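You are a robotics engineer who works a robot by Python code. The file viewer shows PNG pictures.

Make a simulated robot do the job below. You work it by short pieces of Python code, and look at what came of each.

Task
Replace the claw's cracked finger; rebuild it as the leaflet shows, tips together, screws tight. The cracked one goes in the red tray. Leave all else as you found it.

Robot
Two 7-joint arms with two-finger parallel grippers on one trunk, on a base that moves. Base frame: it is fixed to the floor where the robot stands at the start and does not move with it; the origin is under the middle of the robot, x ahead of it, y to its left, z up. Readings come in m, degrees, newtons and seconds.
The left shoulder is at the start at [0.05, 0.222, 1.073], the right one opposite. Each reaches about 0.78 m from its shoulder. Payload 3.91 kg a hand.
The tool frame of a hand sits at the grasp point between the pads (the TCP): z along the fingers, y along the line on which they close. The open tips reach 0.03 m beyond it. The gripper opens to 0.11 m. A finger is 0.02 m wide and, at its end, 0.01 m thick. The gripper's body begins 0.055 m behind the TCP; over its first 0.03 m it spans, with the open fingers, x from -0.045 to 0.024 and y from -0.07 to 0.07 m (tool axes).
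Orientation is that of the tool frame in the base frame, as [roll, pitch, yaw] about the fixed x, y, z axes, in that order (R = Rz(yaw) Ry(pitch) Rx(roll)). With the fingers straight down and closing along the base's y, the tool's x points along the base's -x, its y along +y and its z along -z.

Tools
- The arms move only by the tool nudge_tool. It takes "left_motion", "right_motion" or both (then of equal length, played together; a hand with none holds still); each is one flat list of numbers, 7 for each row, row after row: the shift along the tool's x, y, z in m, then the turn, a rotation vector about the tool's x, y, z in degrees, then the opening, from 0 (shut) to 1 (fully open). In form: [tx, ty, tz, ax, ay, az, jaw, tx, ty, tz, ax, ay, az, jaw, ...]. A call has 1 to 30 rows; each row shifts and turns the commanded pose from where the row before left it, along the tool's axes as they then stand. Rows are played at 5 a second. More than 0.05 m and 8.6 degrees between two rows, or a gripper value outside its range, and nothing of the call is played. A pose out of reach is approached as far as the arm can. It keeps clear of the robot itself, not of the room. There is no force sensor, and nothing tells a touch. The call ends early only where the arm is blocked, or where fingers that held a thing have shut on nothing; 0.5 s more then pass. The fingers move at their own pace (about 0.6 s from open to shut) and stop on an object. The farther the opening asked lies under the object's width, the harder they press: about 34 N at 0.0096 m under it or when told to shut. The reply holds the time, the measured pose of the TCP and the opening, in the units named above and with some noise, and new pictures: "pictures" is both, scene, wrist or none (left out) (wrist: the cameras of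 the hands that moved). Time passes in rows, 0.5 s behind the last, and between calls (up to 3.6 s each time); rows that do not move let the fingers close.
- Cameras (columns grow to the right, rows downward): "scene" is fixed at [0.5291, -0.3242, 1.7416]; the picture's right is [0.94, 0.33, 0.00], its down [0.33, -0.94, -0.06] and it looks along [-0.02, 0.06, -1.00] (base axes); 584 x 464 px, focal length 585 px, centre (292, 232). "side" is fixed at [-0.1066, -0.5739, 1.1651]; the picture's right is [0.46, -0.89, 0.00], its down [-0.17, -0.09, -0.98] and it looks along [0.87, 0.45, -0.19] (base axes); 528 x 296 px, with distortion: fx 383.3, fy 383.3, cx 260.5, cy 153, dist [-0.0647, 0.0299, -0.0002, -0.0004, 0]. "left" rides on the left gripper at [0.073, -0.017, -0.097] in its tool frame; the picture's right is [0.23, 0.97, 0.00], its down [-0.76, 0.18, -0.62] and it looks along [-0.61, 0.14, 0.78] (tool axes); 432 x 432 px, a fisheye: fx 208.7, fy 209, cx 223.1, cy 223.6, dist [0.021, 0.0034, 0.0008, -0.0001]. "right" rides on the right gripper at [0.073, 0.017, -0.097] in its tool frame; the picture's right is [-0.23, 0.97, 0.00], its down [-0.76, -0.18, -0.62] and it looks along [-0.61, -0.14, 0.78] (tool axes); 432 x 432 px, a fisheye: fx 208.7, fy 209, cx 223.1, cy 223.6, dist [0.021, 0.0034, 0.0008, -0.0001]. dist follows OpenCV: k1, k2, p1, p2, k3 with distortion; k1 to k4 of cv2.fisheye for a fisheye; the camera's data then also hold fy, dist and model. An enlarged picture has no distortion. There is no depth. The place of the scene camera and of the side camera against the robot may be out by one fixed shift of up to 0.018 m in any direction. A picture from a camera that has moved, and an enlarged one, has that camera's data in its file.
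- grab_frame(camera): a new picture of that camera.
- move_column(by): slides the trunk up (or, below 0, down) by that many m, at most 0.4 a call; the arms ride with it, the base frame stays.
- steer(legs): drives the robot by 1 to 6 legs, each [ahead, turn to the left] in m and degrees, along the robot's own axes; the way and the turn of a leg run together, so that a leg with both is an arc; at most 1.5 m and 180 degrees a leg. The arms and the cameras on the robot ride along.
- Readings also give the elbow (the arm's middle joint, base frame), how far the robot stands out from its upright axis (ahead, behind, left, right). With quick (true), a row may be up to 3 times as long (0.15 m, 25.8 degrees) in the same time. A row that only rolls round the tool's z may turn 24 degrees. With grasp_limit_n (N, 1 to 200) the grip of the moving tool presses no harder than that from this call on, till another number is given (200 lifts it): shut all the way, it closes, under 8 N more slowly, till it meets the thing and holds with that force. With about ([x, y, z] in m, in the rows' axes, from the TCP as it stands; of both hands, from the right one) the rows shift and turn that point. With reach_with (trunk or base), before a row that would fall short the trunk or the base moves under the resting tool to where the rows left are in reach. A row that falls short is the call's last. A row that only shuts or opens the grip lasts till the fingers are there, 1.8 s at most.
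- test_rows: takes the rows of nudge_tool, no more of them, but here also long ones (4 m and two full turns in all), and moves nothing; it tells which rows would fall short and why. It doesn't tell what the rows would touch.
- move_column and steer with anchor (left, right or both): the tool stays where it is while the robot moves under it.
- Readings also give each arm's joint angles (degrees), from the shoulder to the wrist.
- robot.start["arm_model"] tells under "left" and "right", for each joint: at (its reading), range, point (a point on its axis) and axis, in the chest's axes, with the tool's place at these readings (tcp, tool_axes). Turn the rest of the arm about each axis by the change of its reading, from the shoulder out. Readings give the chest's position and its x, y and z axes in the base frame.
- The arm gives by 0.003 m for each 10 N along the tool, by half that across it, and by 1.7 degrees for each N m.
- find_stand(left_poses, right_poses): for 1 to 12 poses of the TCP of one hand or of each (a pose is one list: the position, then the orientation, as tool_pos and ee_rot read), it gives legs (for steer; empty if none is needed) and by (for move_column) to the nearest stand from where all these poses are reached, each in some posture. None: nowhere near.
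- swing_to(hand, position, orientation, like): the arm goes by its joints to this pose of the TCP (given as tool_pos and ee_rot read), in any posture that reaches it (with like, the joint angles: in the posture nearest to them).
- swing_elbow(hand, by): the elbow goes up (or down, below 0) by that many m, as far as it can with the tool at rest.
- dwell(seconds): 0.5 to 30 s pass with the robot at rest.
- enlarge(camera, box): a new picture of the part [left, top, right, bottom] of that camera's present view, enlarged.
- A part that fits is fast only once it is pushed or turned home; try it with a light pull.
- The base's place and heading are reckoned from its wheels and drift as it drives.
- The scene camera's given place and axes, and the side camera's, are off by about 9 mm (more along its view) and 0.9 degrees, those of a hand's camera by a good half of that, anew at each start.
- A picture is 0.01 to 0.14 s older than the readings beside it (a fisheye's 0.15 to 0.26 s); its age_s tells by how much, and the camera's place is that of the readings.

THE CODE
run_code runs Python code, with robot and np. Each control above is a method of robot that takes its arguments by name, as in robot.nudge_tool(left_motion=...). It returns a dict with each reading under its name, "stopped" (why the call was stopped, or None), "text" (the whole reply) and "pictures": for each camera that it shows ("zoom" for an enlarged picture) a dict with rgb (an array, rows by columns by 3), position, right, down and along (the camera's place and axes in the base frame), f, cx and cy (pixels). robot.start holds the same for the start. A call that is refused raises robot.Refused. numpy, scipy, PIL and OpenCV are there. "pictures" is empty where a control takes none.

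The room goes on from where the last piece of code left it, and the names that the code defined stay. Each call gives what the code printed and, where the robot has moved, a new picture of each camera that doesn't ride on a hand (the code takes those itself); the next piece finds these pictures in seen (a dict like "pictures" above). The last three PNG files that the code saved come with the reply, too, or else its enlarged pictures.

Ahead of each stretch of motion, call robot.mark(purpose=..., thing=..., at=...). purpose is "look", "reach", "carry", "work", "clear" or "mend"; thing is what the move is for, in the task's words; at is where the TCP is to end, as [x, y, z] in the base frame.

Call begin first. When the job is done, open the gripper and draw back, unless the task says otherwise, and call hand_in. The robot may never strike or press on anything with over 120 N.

Request:
begin()

```text
The code runs in /workdir/runs/start0.
time_s: 0.0
left_tool_pos: [0.4026, 0.0011, 1.1053]
left_ee_rot: [-180.0, 0.0, 180.0]
left_gripper_width: 0.11
left_joint angles: [111.2, 10.0, -74.7, 80.4, -71.2, 111.2, -103.2]
left_elbow: [0.3231, 0.2535, 1.1866]
right_tool_pos: [0.3124, -0.2552, 1.0927]
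right_ee_rot: [179.9, 0.0, -179.9]
right_gripper_width: 0.11
right_joint angles: [-9.1, 129.0, 37.2, 117.8, -45.0, 90.5, -135.7]
right_elbow: [0.0957, -0.4463, 1.2653]
trunk travel left (down, up): [-0.315, 0.167]
robot x, y, heading: [-0.0019, 0.0007, 0.0]
stands out: [0.449, 0.293, 0.32, 0.52]
chest position: [0.0001, -0.0007, 1.073]
chest axes: [[1.0, 0.0, 0.0], [0.0, 1.0, 0.0], [0.0, 0.0, 1.0]]
at 0 s; pictures: scene, side
```

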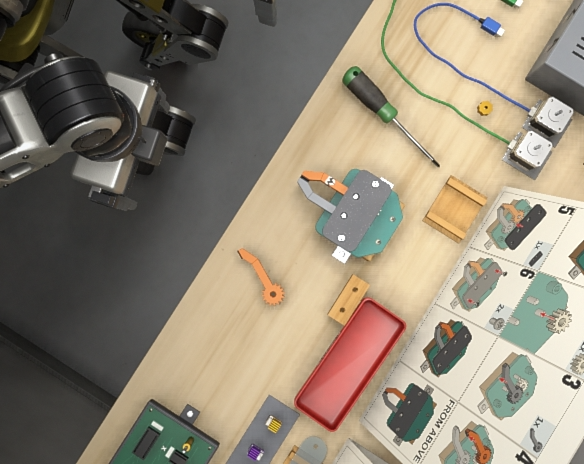

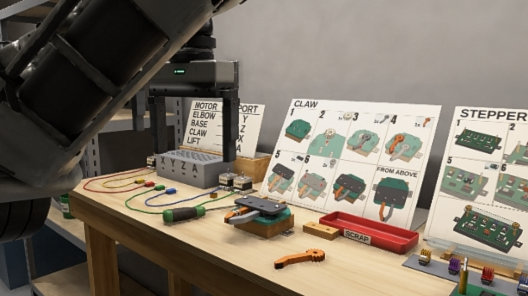

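```python
from PIL import Image
import json
print({k:(v if k not in('pictures',) else list(v)) for k,v in robot.start.items()})
def sv(p,name): Image.fromarray(p['rgb']).save(name)
def zoom(cam,box,name):
    r=robot.enlarge(camera=cam,box=box); p=r['pictures']['zoom']; sv(p,name); return p
z1=zoom('side',[255,90,445,235],'a.png')
z2=zoom('scene',[285,150,420,285],'b.png')
z3=zoom('scene',[370,180,584,464],'c.png')
print({k:(v if k!='rgb' else v.shape) for k,v in z1.items()})
```

```text
{'stopped': None, 'text': 'time_s: 0.0\nleft_tool_pos: [0.4026, 0.0011, 1.1053]\nleft_ee_rot: [-180.0, 0.0, 180.0]\nleft_gripper_width: 0.11\nleft_joint angles: [111.2, 10.0, -74.7, 80.4, -71.2, 111.2, -103.2]\nleft_elbow: [0.3231, 0.2535, 1.1866]\nright_tool_pos: [0.3124, -0.2552, 1.0927]\nright_ee_rot: [179.9, 0.0, -179.9]\nright_gripper_width: 0.11\nright_joint angles: [-9.1, 129.0, 37.2, 117.8, -45.0, 90.5, -135.7]\nright_elbow: [0.0957, -0.4463, 1.2653]\ntrunk travel left (down, up): [-0.315, 0.167]\nrobot x, y, heading: [-0.0019, 0.0007, 0.0]\nstands out: [0.449, 0.293, 0.32, 0.52]\nchest position: [0.0001, -0.0007, 1.073]\nchest axes: [[1.0, 0.0, 0.0], [0.0, 1.0, 0.0], [0.0, 0.0, 1.0]]', 'time_s': 0.0, 'left_tool_pos': [0.4026, 0.0011, 1.1053], 'left_ee_rot': [-180.0, 0.0, 180.0], 'left_gripper_width': 0.11, 'left_joint angles': [111.2, 10.0, -74.7, 80.4, -71.2, 111.2, -103.2], 'left_elbow': [0.3231, 0.2535, 1.1866], 'right_tool_pos': [0.3124, -0.2552, 1.0927], 'right_ee_rot': [179.9, 0.0, -179.9], 'right_gripper_width': 0.11, 'right_joint angles': [-9.1, 129.0, 37.2, 117.8, -45.0, 90.5, -135.7], 'right_elbow': [0.0957, -0.4463, 1.2653], 'trunk travel left (down, up)': [-0.315, 0.167], 'robot x, y, heading': [-0.0019, 0.0007, 0.0], 'stands out': [0.449, 0.293, 0.32, 0.52], 'chest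 position': [0.0001, -0.0007, 1.073], 'chest axes': [[1.0, 0.0, 0.0], [0.0, 1.0, 0.0], [0.0, 0.0, 1.0]], 'pictures': ['scene', 'right', 'left', 'side'], 'arm_model': {'left': {'at': [111.23, 10.02, -74.69, 80.42, -71.18, 111.22, -103.18], 'range': [[-66.0, 170.0], [-23.0, 147.0], [-147.0, 147.0], [2.0, 144.0], [-164.0, 164.0], [-115.0, 115.0], [-172.0, 172.0]], 'point': [[0.05, 0.1578, 0.0], [0.05, 0.2222, 0.0], [0.1319, 0.2378, 0.0318], [0.3244, 0.255, 0.1123], [0.3619, 0.178, 0.1517], [0.4035, 0.0003, 0.2226], [0.4035, 0.0002, 0.1676]], 'axis': [[0.0, -1.0, 0.0], [-0.3622, 0.0, 0.9321], [-0.9179, -0.174, -0.3566], [0.3921, -0.2601, -0.8824], [-0.2127, 0.9076, -0.3621], [0.9736, 0.2281, -0.0002], [0.0002, 0.0001, 1.0]], 'slides': [False, False, False, False, False, False, False], 'tcp': [0.4035, 0.0002, 0.0326], 'tool_axes': [[-1.0, -0.0001, 0.0002], [-0.0001, 1.0, -0.0001], [-0.0002, -0.0001, -1.0]]}, 'right': {'at': [-9.09, 128.99, 37.19, 117.81, -44.96, 90.47, -135.65], 'range': [[-66.0, 170.0], [-23.0, 147.0], [-147.0, 147.0], [2.0, 144.0], [-164.0, 164.0], [-115.0, 115.0], [-172.0, 172.0]], 'point': [[0.05, -0.1578, 0.0], [0.05, -0.2222, 0.0], [0.0589, -0.2916, 0.0555], [0.0968, -0.446, 0.1916], [0.1725, -0.3917, 0.2066], [0.3125, -0.2548, 0.2085], [0.3125, -0.2548, 0.1535]], 'axis': [[0.0, -1.0, 0.0], [-0.9874, 0.0, 0.158], [0.0994, -0.7773, 0.6212], [-0.4991, 0.5012, 0.7069], [0.715, 0.699, 0.0093], [-0.6991, 0.7151, 0.0004], [0.0005, 0.0011, -1.0]], 'slides': [False, False, False, False, False, False, False], 'tcp': [0.3126, -0.2546, 0.0185], 'tool_axes': [[-1.0, 0.0, -0.0005], [0.0, 1.0, 0.0011], [0.0005, 0.0011, -1.0]]}}}
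{'position': array([-0.1066, -0.5739,  1.1651]), 'right': array([ 0.4619, -0.8869,  0.    ]), 'down': array([-0.1709, -0.089 , -0.9813]), 'along': array([ 0.8703,  0.4533, -0.1926]), 'f': 770.3, 'cx': 80.9, 'cy': 128.4, 'age_s': 0.094, 'rgb': (296, 528, 3)}
at 0 s; pictures: a.png, b.png, c.png
```

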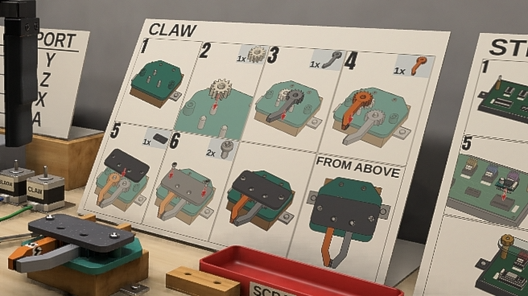

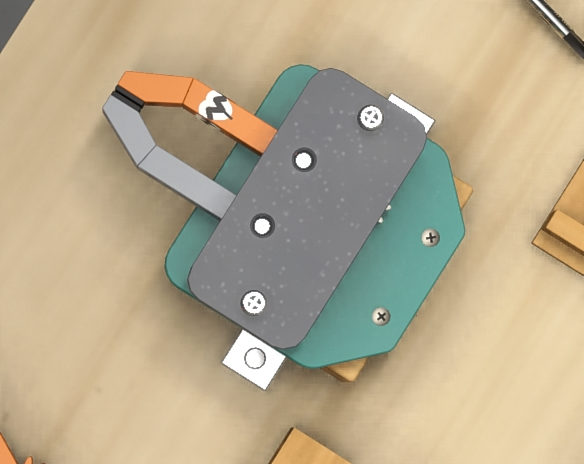

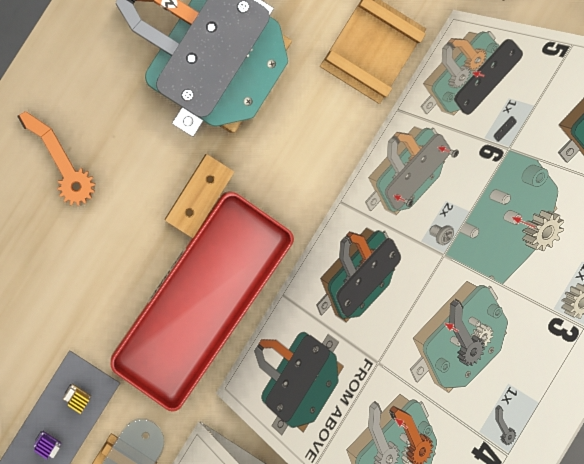

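```python
def zz(cam,box):
    return robot.enlarge(camera=cam,box=box)['pictures']['zoom']
def grid(ims,n,name,scale=1):
    rows=[]
    while len(ims)%n: ims.append(np.zeros_like(ims[0]))
    for i in range(0,len(ims),n): rows.append(np.hstack(ims[i:i+n]))
    im=Image.fromarray(np.vstack(rows))
    if scale!=1: im=im.resize((int(im.width*scale),int(im.height*scale)),Image.LANCZOS)
    im.save(name)
ims=[zz('side',b)['rgb'] for b in ([275,105,355,160],[345,105,440,165],[262,150,345,205],[325,160,425,225])]
grid(ims,2,'a.png',1.5)
ims=[zz('scene',b)['rgb'] for b in ([470,185,570,260],[435,245,535,320],[405,310,505,385],[365,375,465,450])]
grid(ims,2,'b.png')
ims=[zz('side',b)['rgb'] for b in ([215,190,303,240],[260,215,348,275],[150,185,238,235],[310,205,420,260])]
grid(ims,2,'c.png',1.5)
```

```text
at 0 s; pictures: a.png, b.png, c.png
```

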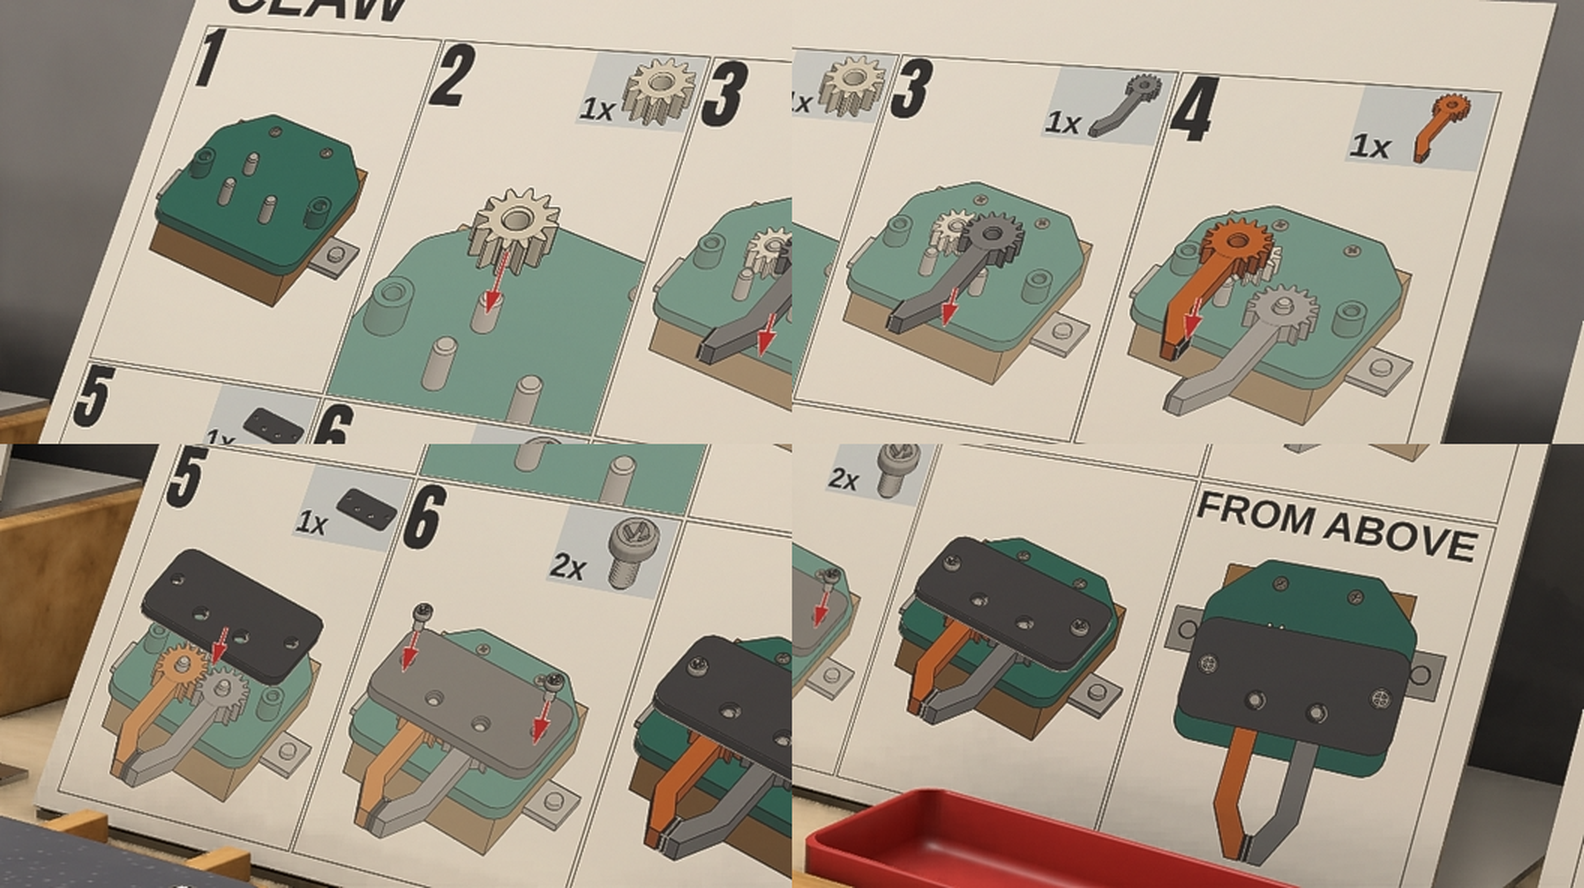

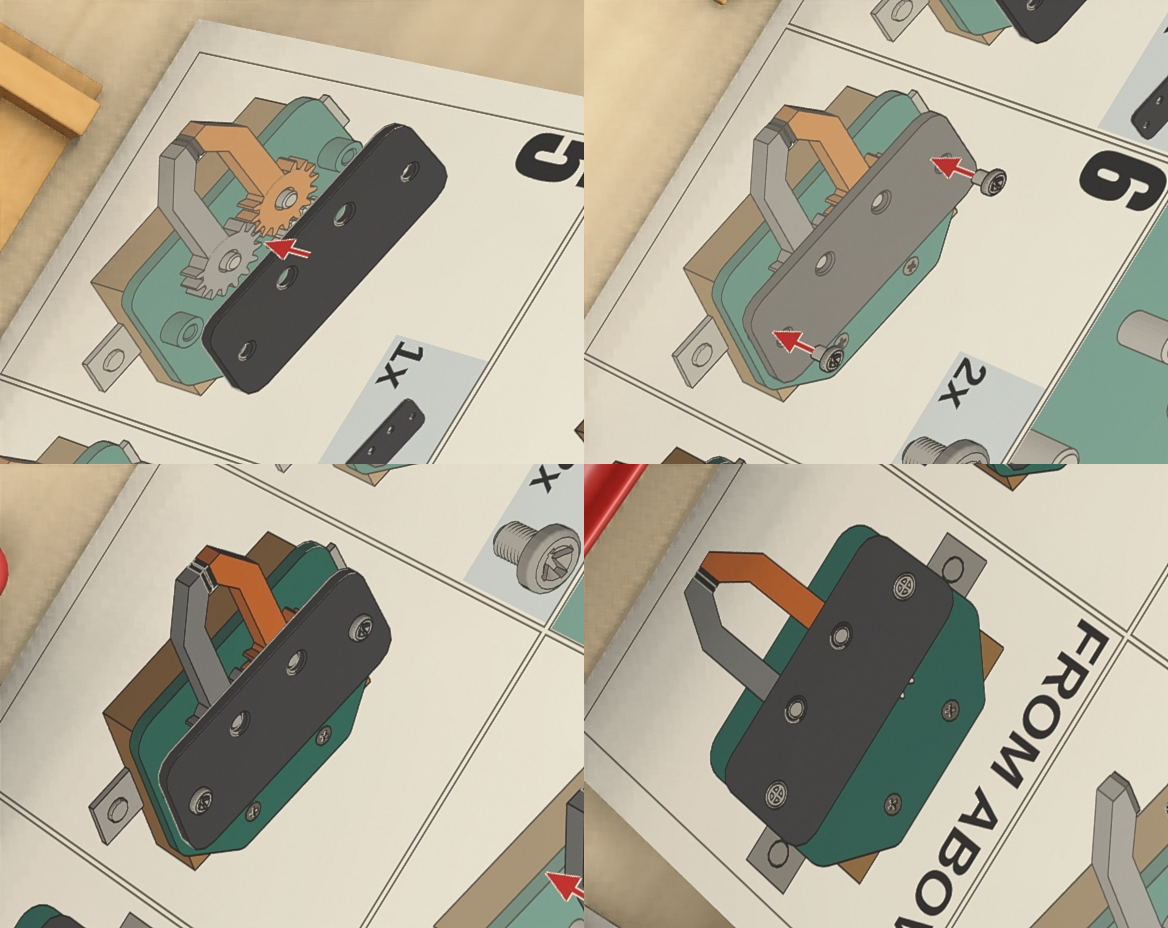

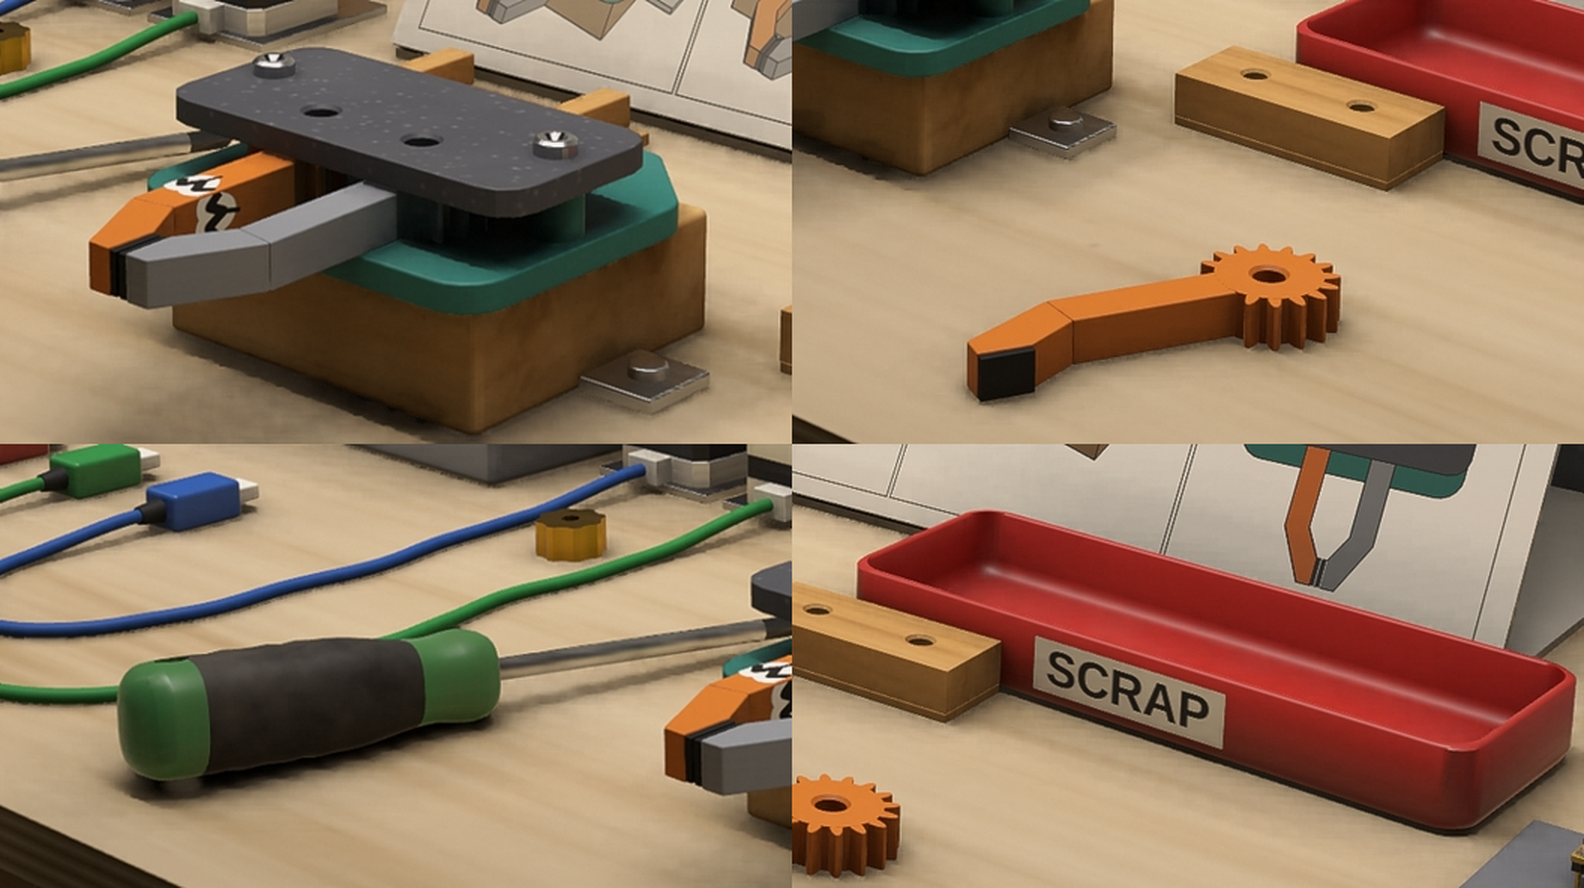

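```python
ims=[zz('scene',b)['rgb'] for b in ([330,55,455,180],[400,130,460,178],[410,165,510,245],[220,230,380,330])]
grid(ims,2,'a.png')
ims=[robot.grab_frame(camera=c)['pictures'][c]['rgb'] for c in ('left','right')]
grid(ims,2,'b.png',1.7)
ims=[robot.grab_frame(camera=c)['pictures'][c]['rgb'] for c in ('side',)]
grid(ims,1,'c.png',2.5)
```

```text
at 0 s; pictures: a.png, b.png, c.png
```

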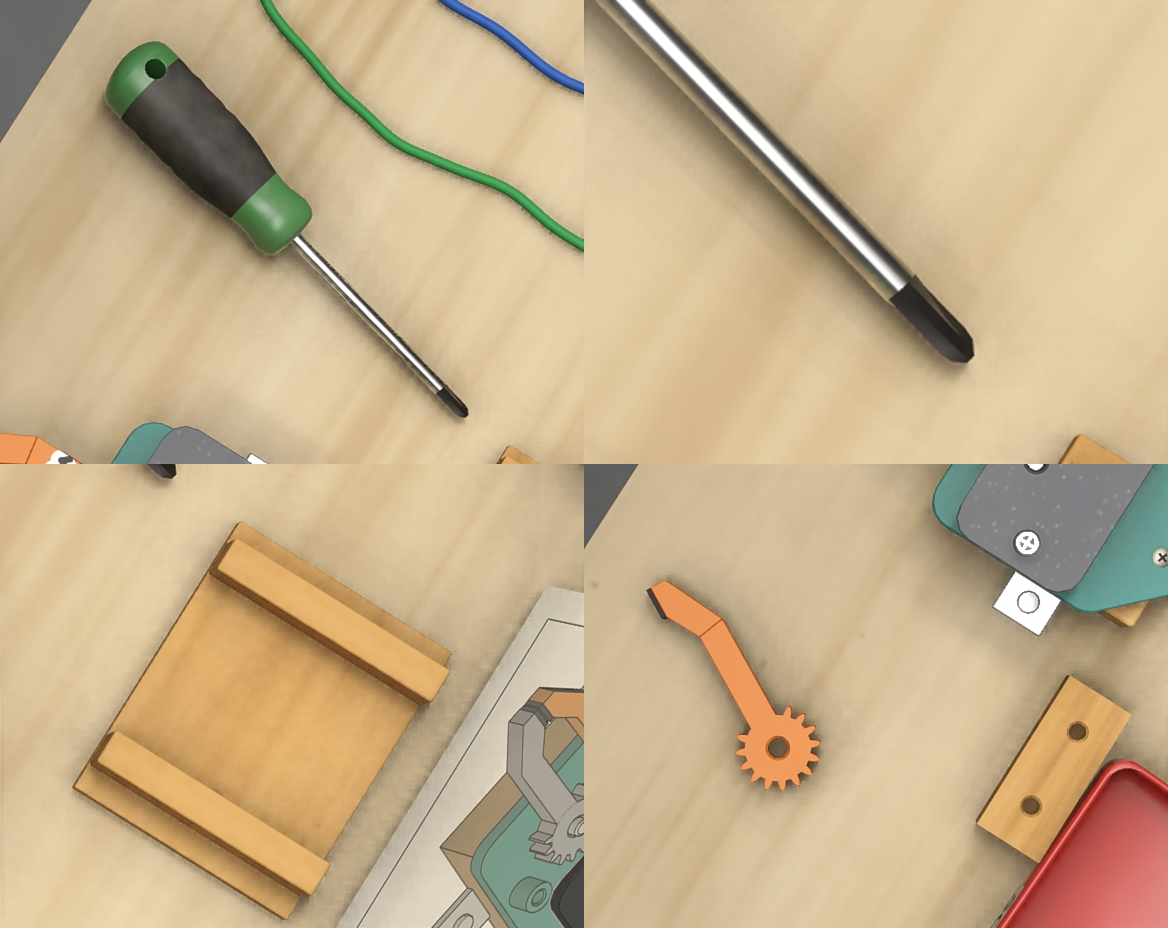

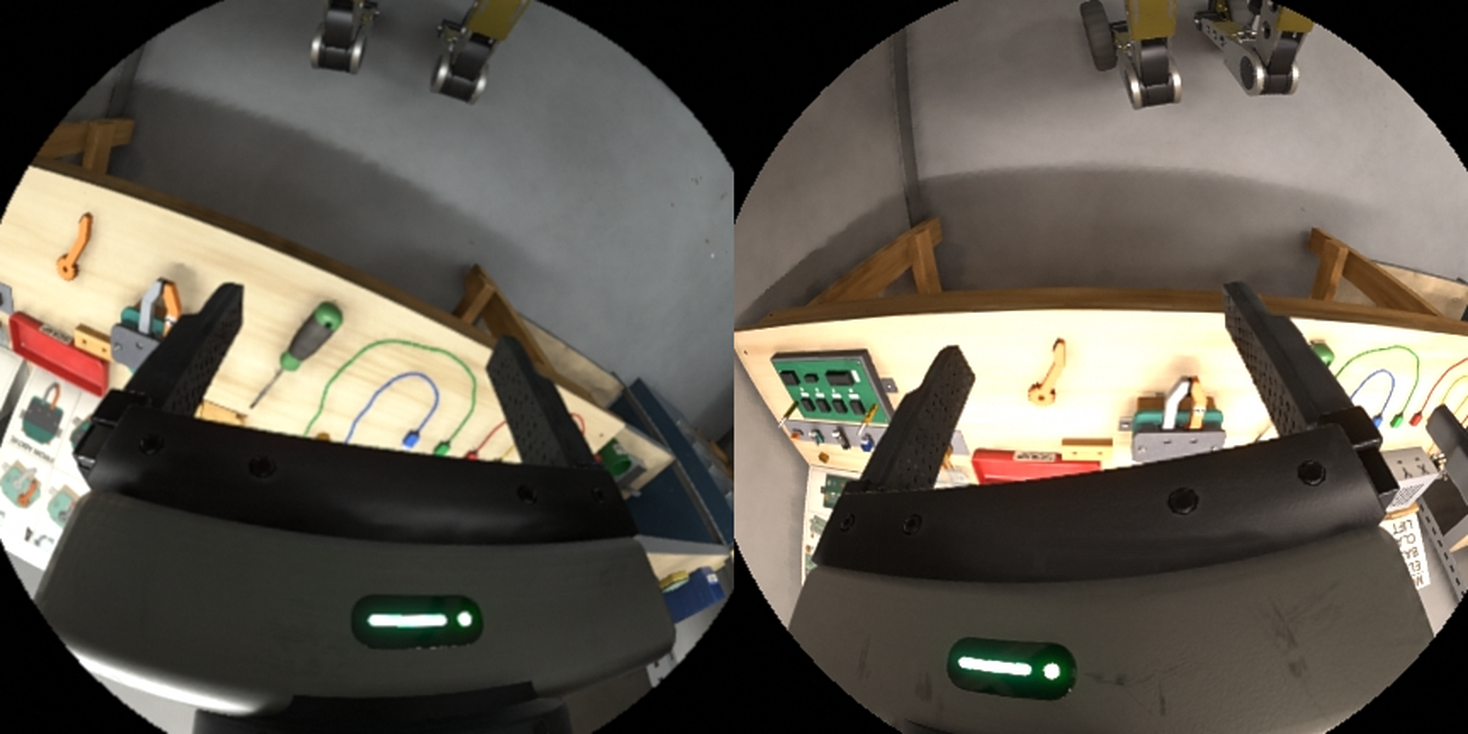

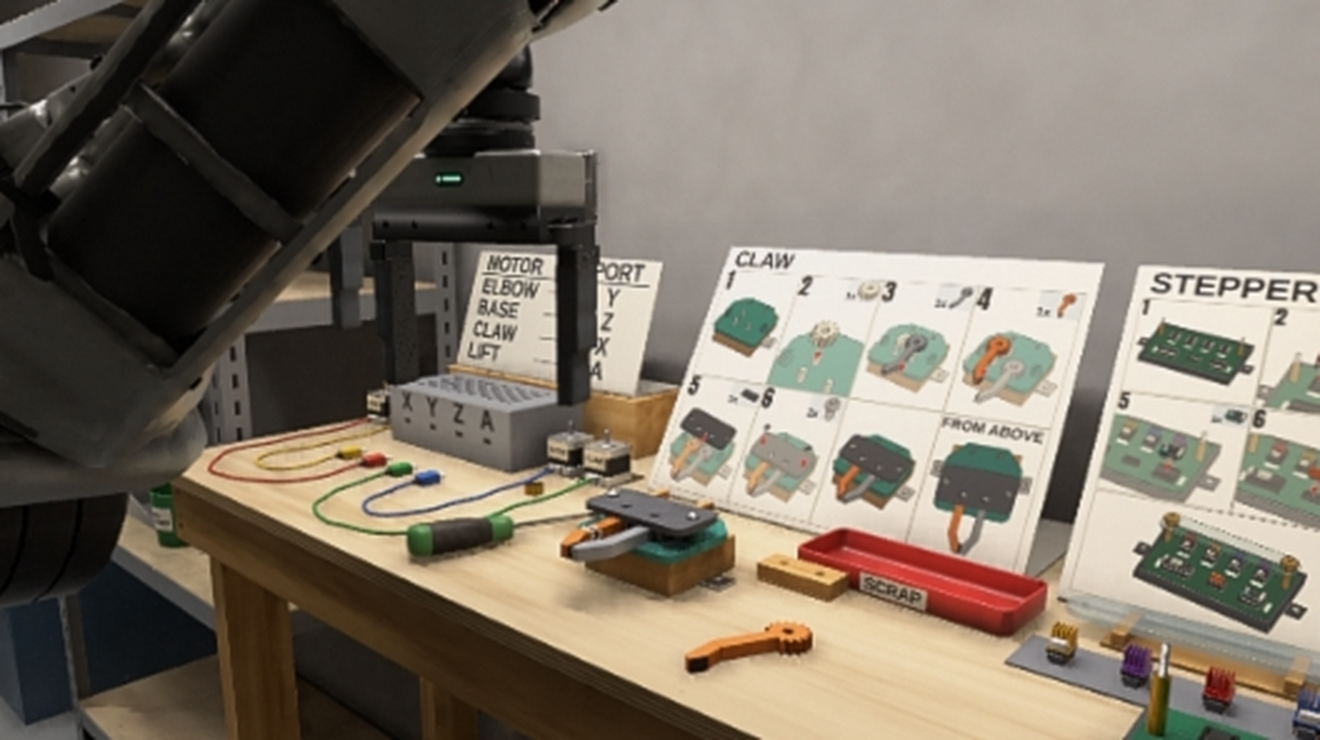

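```python
import cv2
from scipy.spatial.transform import Rotation as Rot
from scipy.optimize import least_squares
from PIL import ImageDraw
P={}
def take(name,cam,box):
    p=zz(cam,box); p['cam']=cam; P[name]=p; return p
def ray(p,u,v):
    if isinstance(p,str): p=P[p]
    d=np.array(p['along'])+np.array(p['right'])*(u-p['cx'])/p['f']+np.array(p['down'])*(v-p['cy'])/p.get('fy',p['f'])
    return np.array(p['position'],float),d/np.linalg.norm(d)
def proj(p,X):
    if isinstance(p,str): p=P[p]
    d=np.array(X)-np.array(p['position']); z=d@np.array(p['along'])
    return np.stack([p['cx']+p['f']*(d@np.array(p['right']))/z,p['cy']+p.get('fy',p['f'])*(d@np.array(p['down']))/z],-1)
def onz(p,u,v,z):
    o,d=ray(p,u,v); return o+d*(z-o[2])/d[2]
def tri(*obs):
    A=np.zeros((3,3));b=np.zeros(3);rs=[]
    for p,u,v in obs:
        o,d=ray(p,u,v); M=np.eye(3)-np.outer(d,d);A+=M;b+=M@o;rs.append((o,M))
    X=np.linalg.solve(A,b); return X,[round(float(np.linalg.norm(M@(X-o))*1000),2) for o,M in rs]
def show(name,file,s=2,pts=None,gridstep=50):
    p=P[name] if isinstance(name,str) else name
    im=Image.fromarray(p['rgb']); im=im.resize((im.width*s,im.height*s),Image.BICUBIC); d=ImageDraw.Draw(im)
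    if pts is not None:
        for X in pts:
            u,v=(proj(p,X)+0.5)*s; d.line([u-6,v,u+6,v],fill=(255,0,0)); d.line([u,v-6,u,v+6],fill=(255,0,0))
    im.save(file)
np.set_printoptions(precision=4,suppress=True)
take('r0','right',[215,205,305,295]); take('l0','left',[20,110,220,310]); take('r0b','right',[150,185,240,275])
for n in ('r0','l0'): print({k:(v if k!='rgb' else v.shape) for k,v in P[n].items()})
print({k:(v if k!='rgb' else v.shape) for k,v in robot.start['pictures']['right'].items()})
print({k:(v if k!='rgb' else v.shape) for k,v in robot.start['pictures']['scene'].items()})
show('r0','a.png');show('l0','b.png');show('r0b','c.png')
```

```text
{'position': array([ 0.2396, -0.2362,  1.1889]), 'right': array([0.2279, 0.9737, 0.0009]), 'down': array([ 0.7609, -0.1786,  0.6239]), 'along': array([ 0.6076, -0.1414, -0.7815]), 'f': 920.9, 'cx': 36.8, 'cy': 87.1, 'age_s': 0.236, 'rgb': (432, 432, 3), 'cam': 'right'}
{'position': array([ 0.3302, -0.0169,  1.2014]), 'right': array([-0.2263,  0.974 , -0.0005]), 'down': array([0.7617, 0.1772, 0.6232]), 'along': array([ 0.6071,  0.1407, -0.7821]), 'f': 265.7, 'cx': 435.7, 'cy': 251.1, 'age_s': 0.199, 'rgb': (432, 432, 3), 'cam': 'left'}
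{'position': array([ 0.2396, -0.2362,  1.1889]), 'right': array([0.2279, 0.9737, 0.0009]), 'down': array([ 0.7609, -0.1786,  0.6239]), 'along': array([ 0.6076, -0.1414, -0.7815]), 'f': 208.7, 'cx': 223.1, 'cy': 223.6, 'fy': 209.0, 'dist': array([ 0.021 ,  0.0034,  0.0008, -0.0001]), 'model': 'fisheye', 'age_s': 0.236, 'rgb': (432, 432, 3)}
{'position': array([ 0.5291, -0.3242,  1.7416]), 'right': array([0.9442, 0.3295, 0.    ]), 'down': array([ 0.3289, -0.9425, -0.06  ]), 'along': array([-0.0198,  0.0566, -0.9982]), 'f': 585.4, 'cx': 292.0, 'cy': 232.0, 'age_s': 0.065, 'rgb': (464, 584, 3)}
at 0 s; pictures: a.png, b.png, c.png
```

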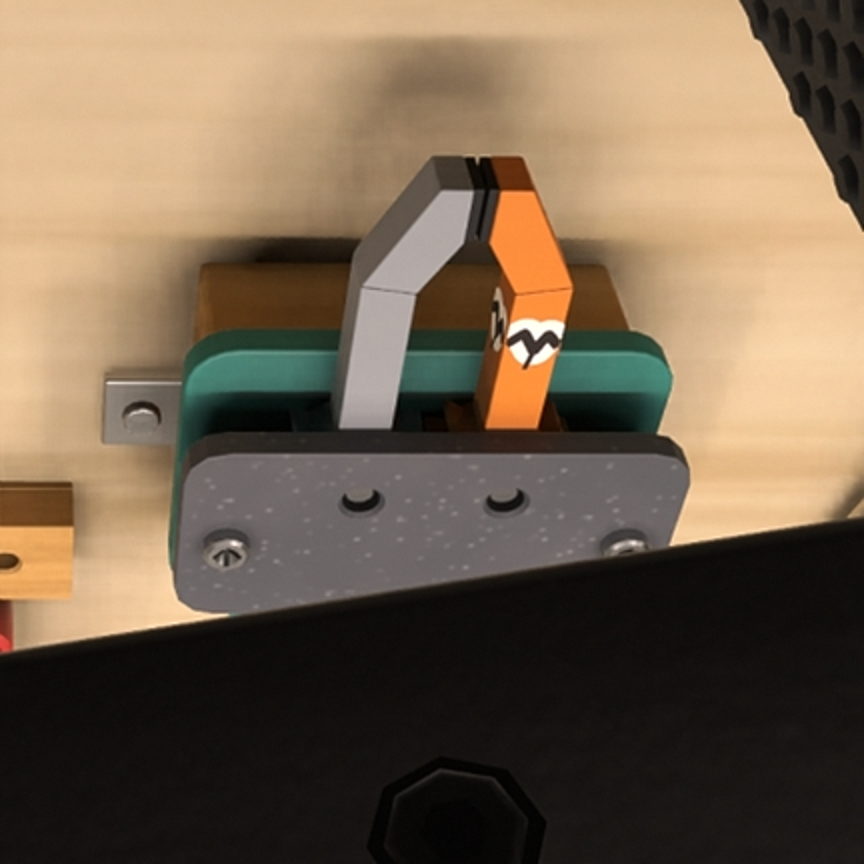

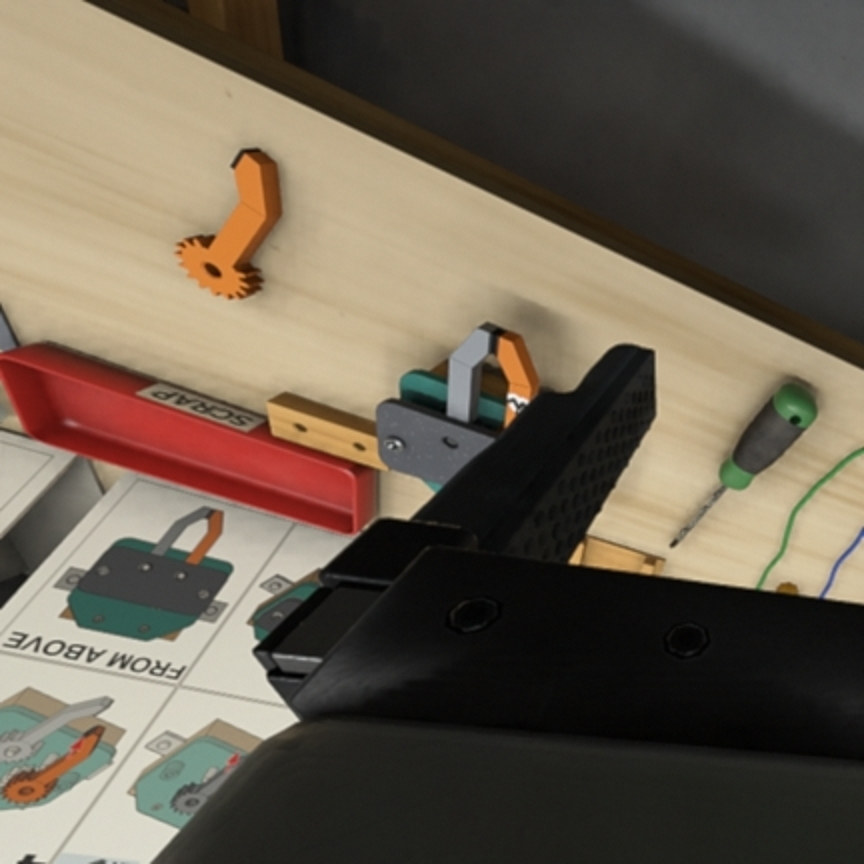

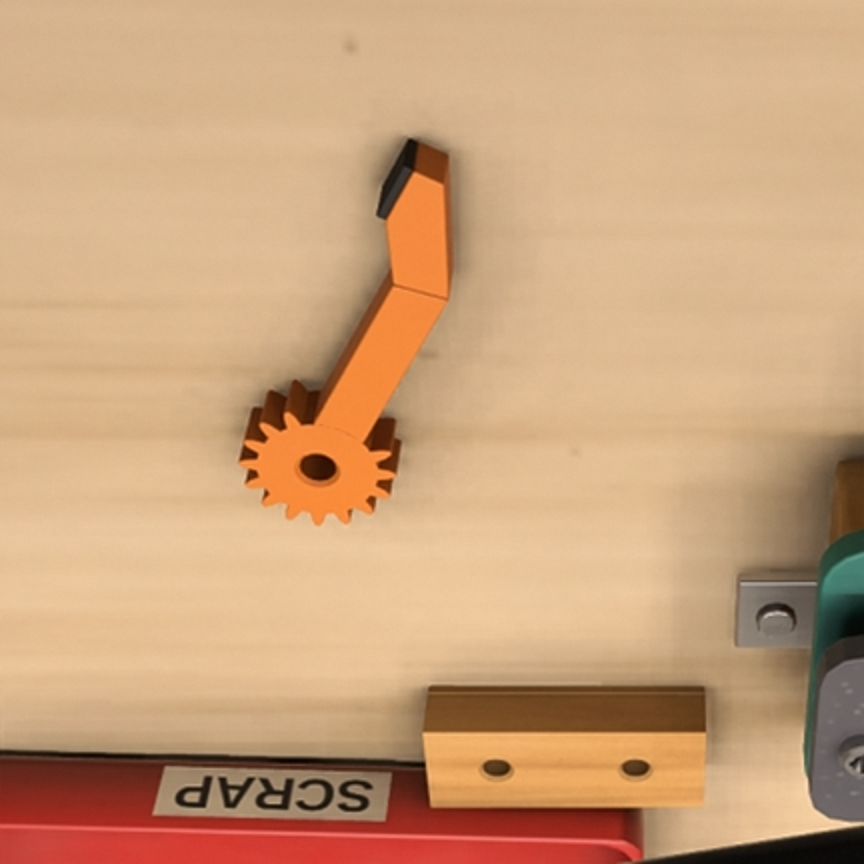

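```python
take('s_claw','scene',[290,165,415,265]); take('s_fin','scene',[232,235,372,335]); take('s_sd','scene',[335,60,475,172])
show('s_claw','a.png');show('s_fin','b.png');show('s_sd','c.png')
```

```text
at 0 s; pictures: a.png, b.png, c.png
```

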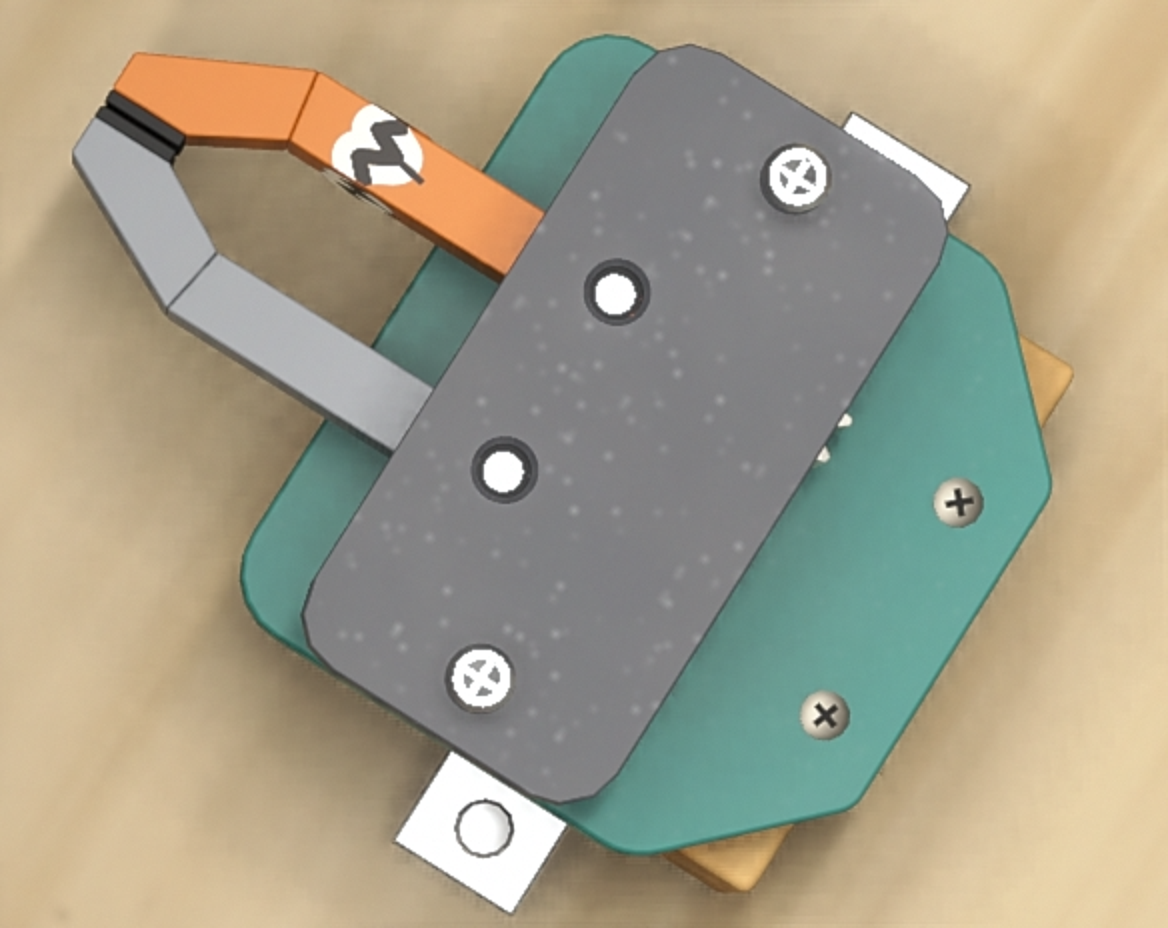

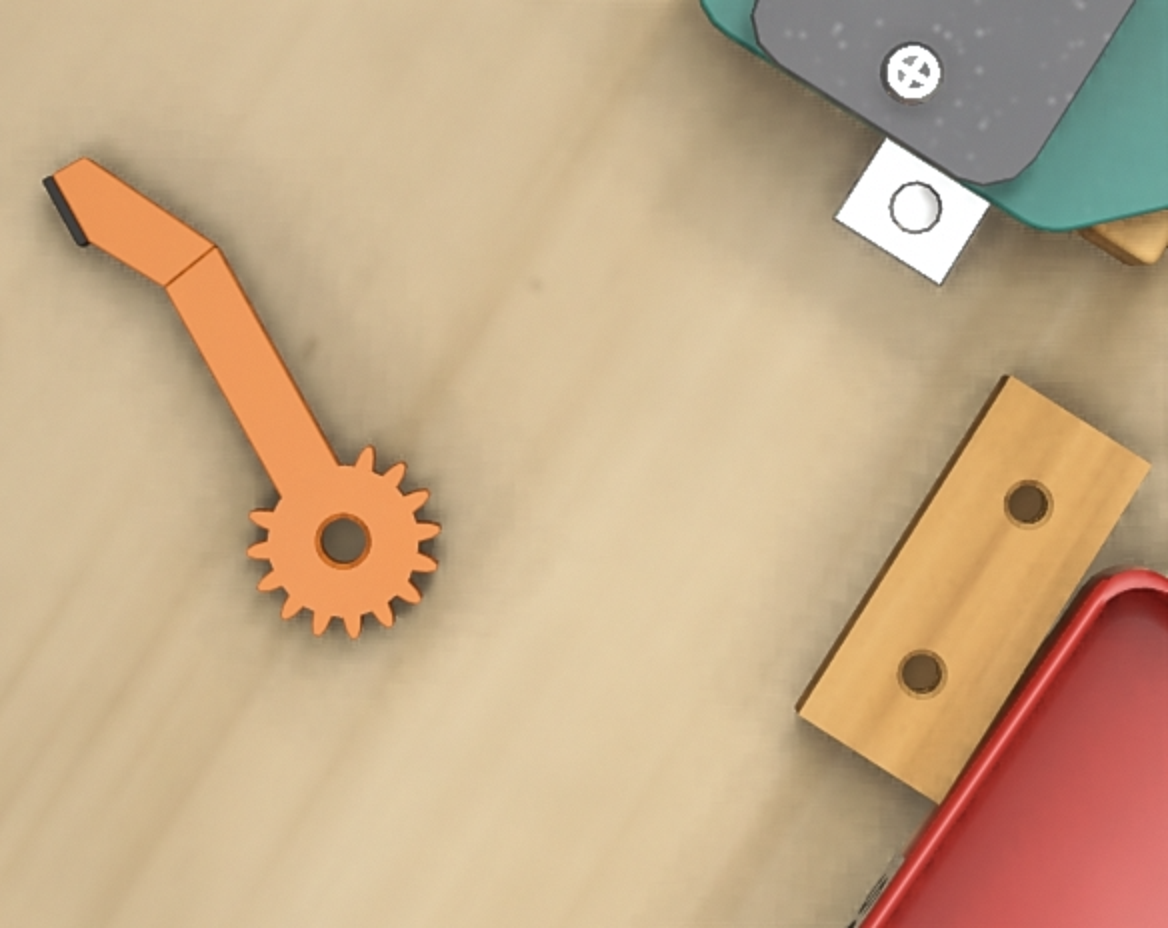

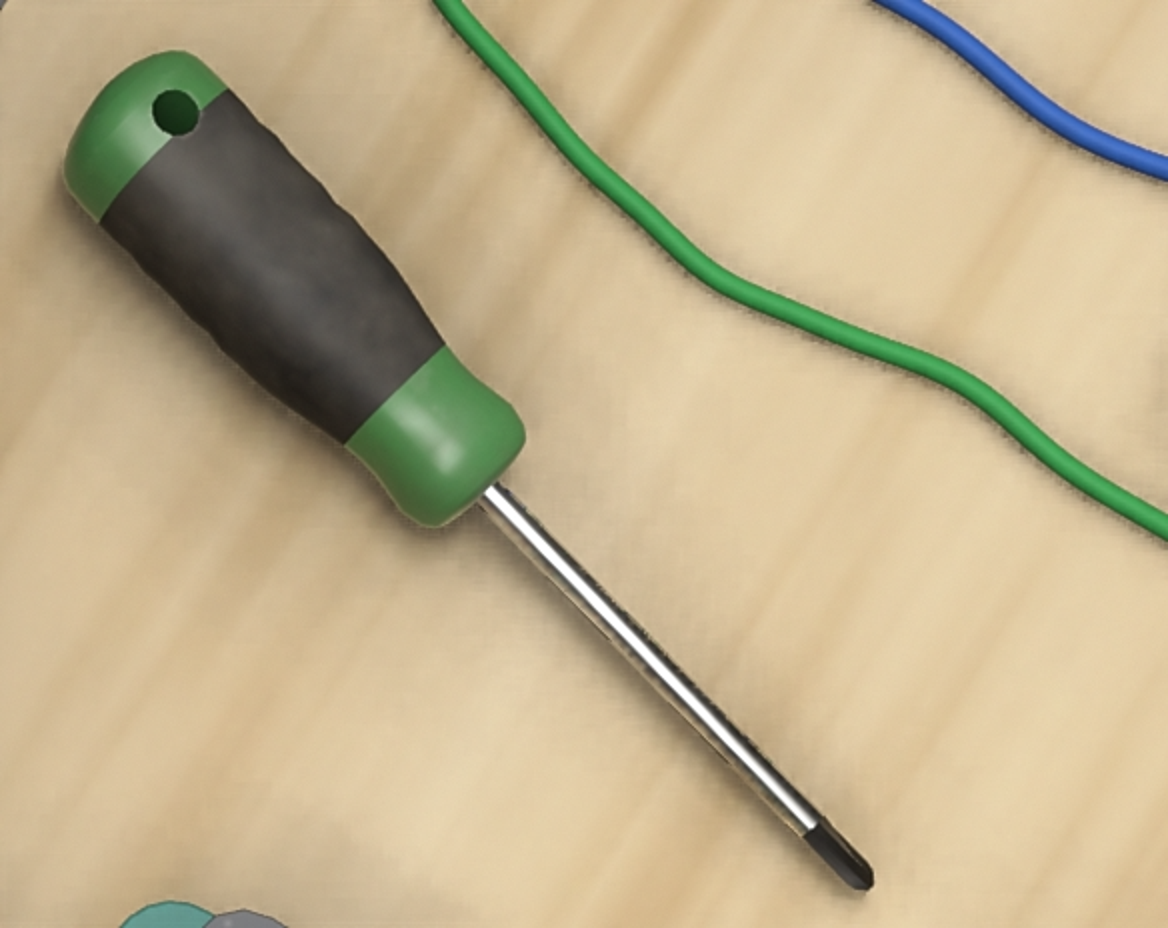

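```python
take('d_claw','side',[215,190,303,240]); take('d_fin','side',[262,217,350,270]); take('d_sd','side',[155,185,243,235])
show('d_claw','a.png');show('d_fin','b.png');show('d_sd','c.png')
```

```text
at 0 s; pictures: a.png, b.png, c.png
```

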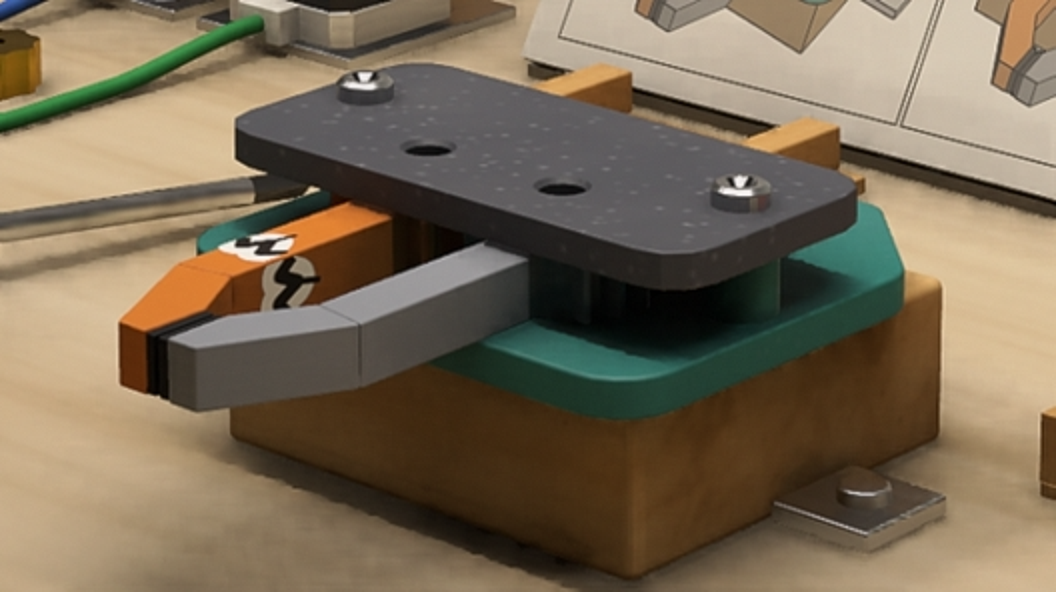

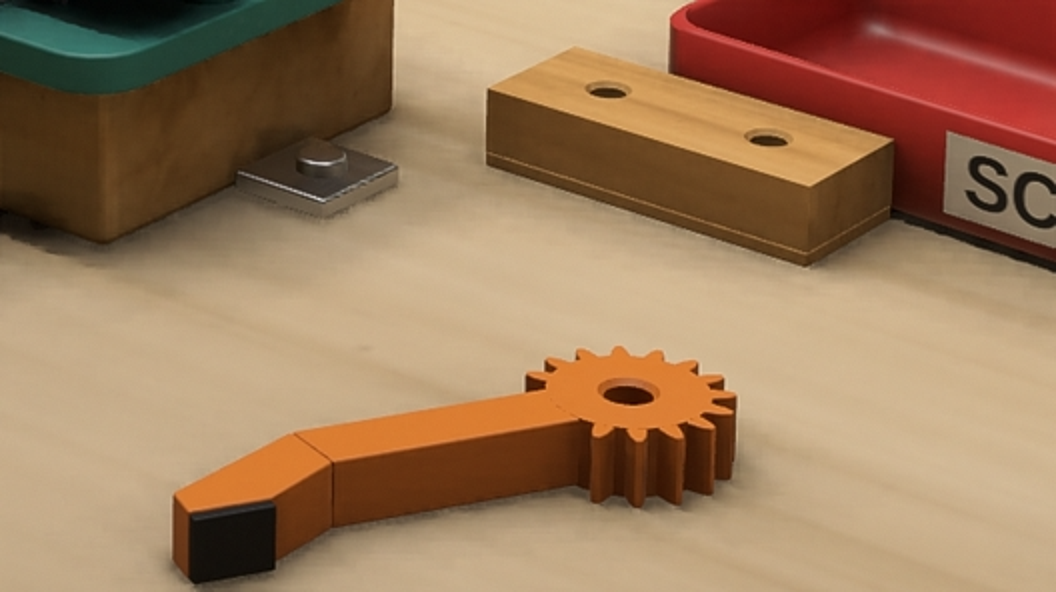

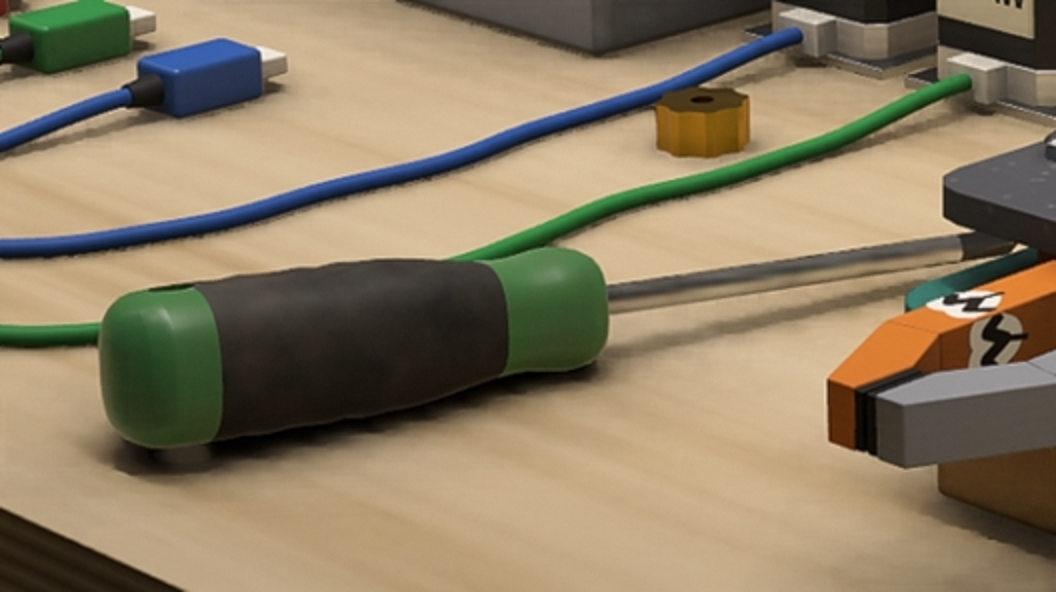

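```python
take('l_claw','left',[45,155,117,227]); take('l_fin','left',[15,110,87,182]); take('l_sd','left',[135,170,215,250])
show('l_claw','a.png');show('l_fin','b.png');show('l_sd','c.png')
```

```text
at 0 s; pictures: a.png, b.png, c.png
```

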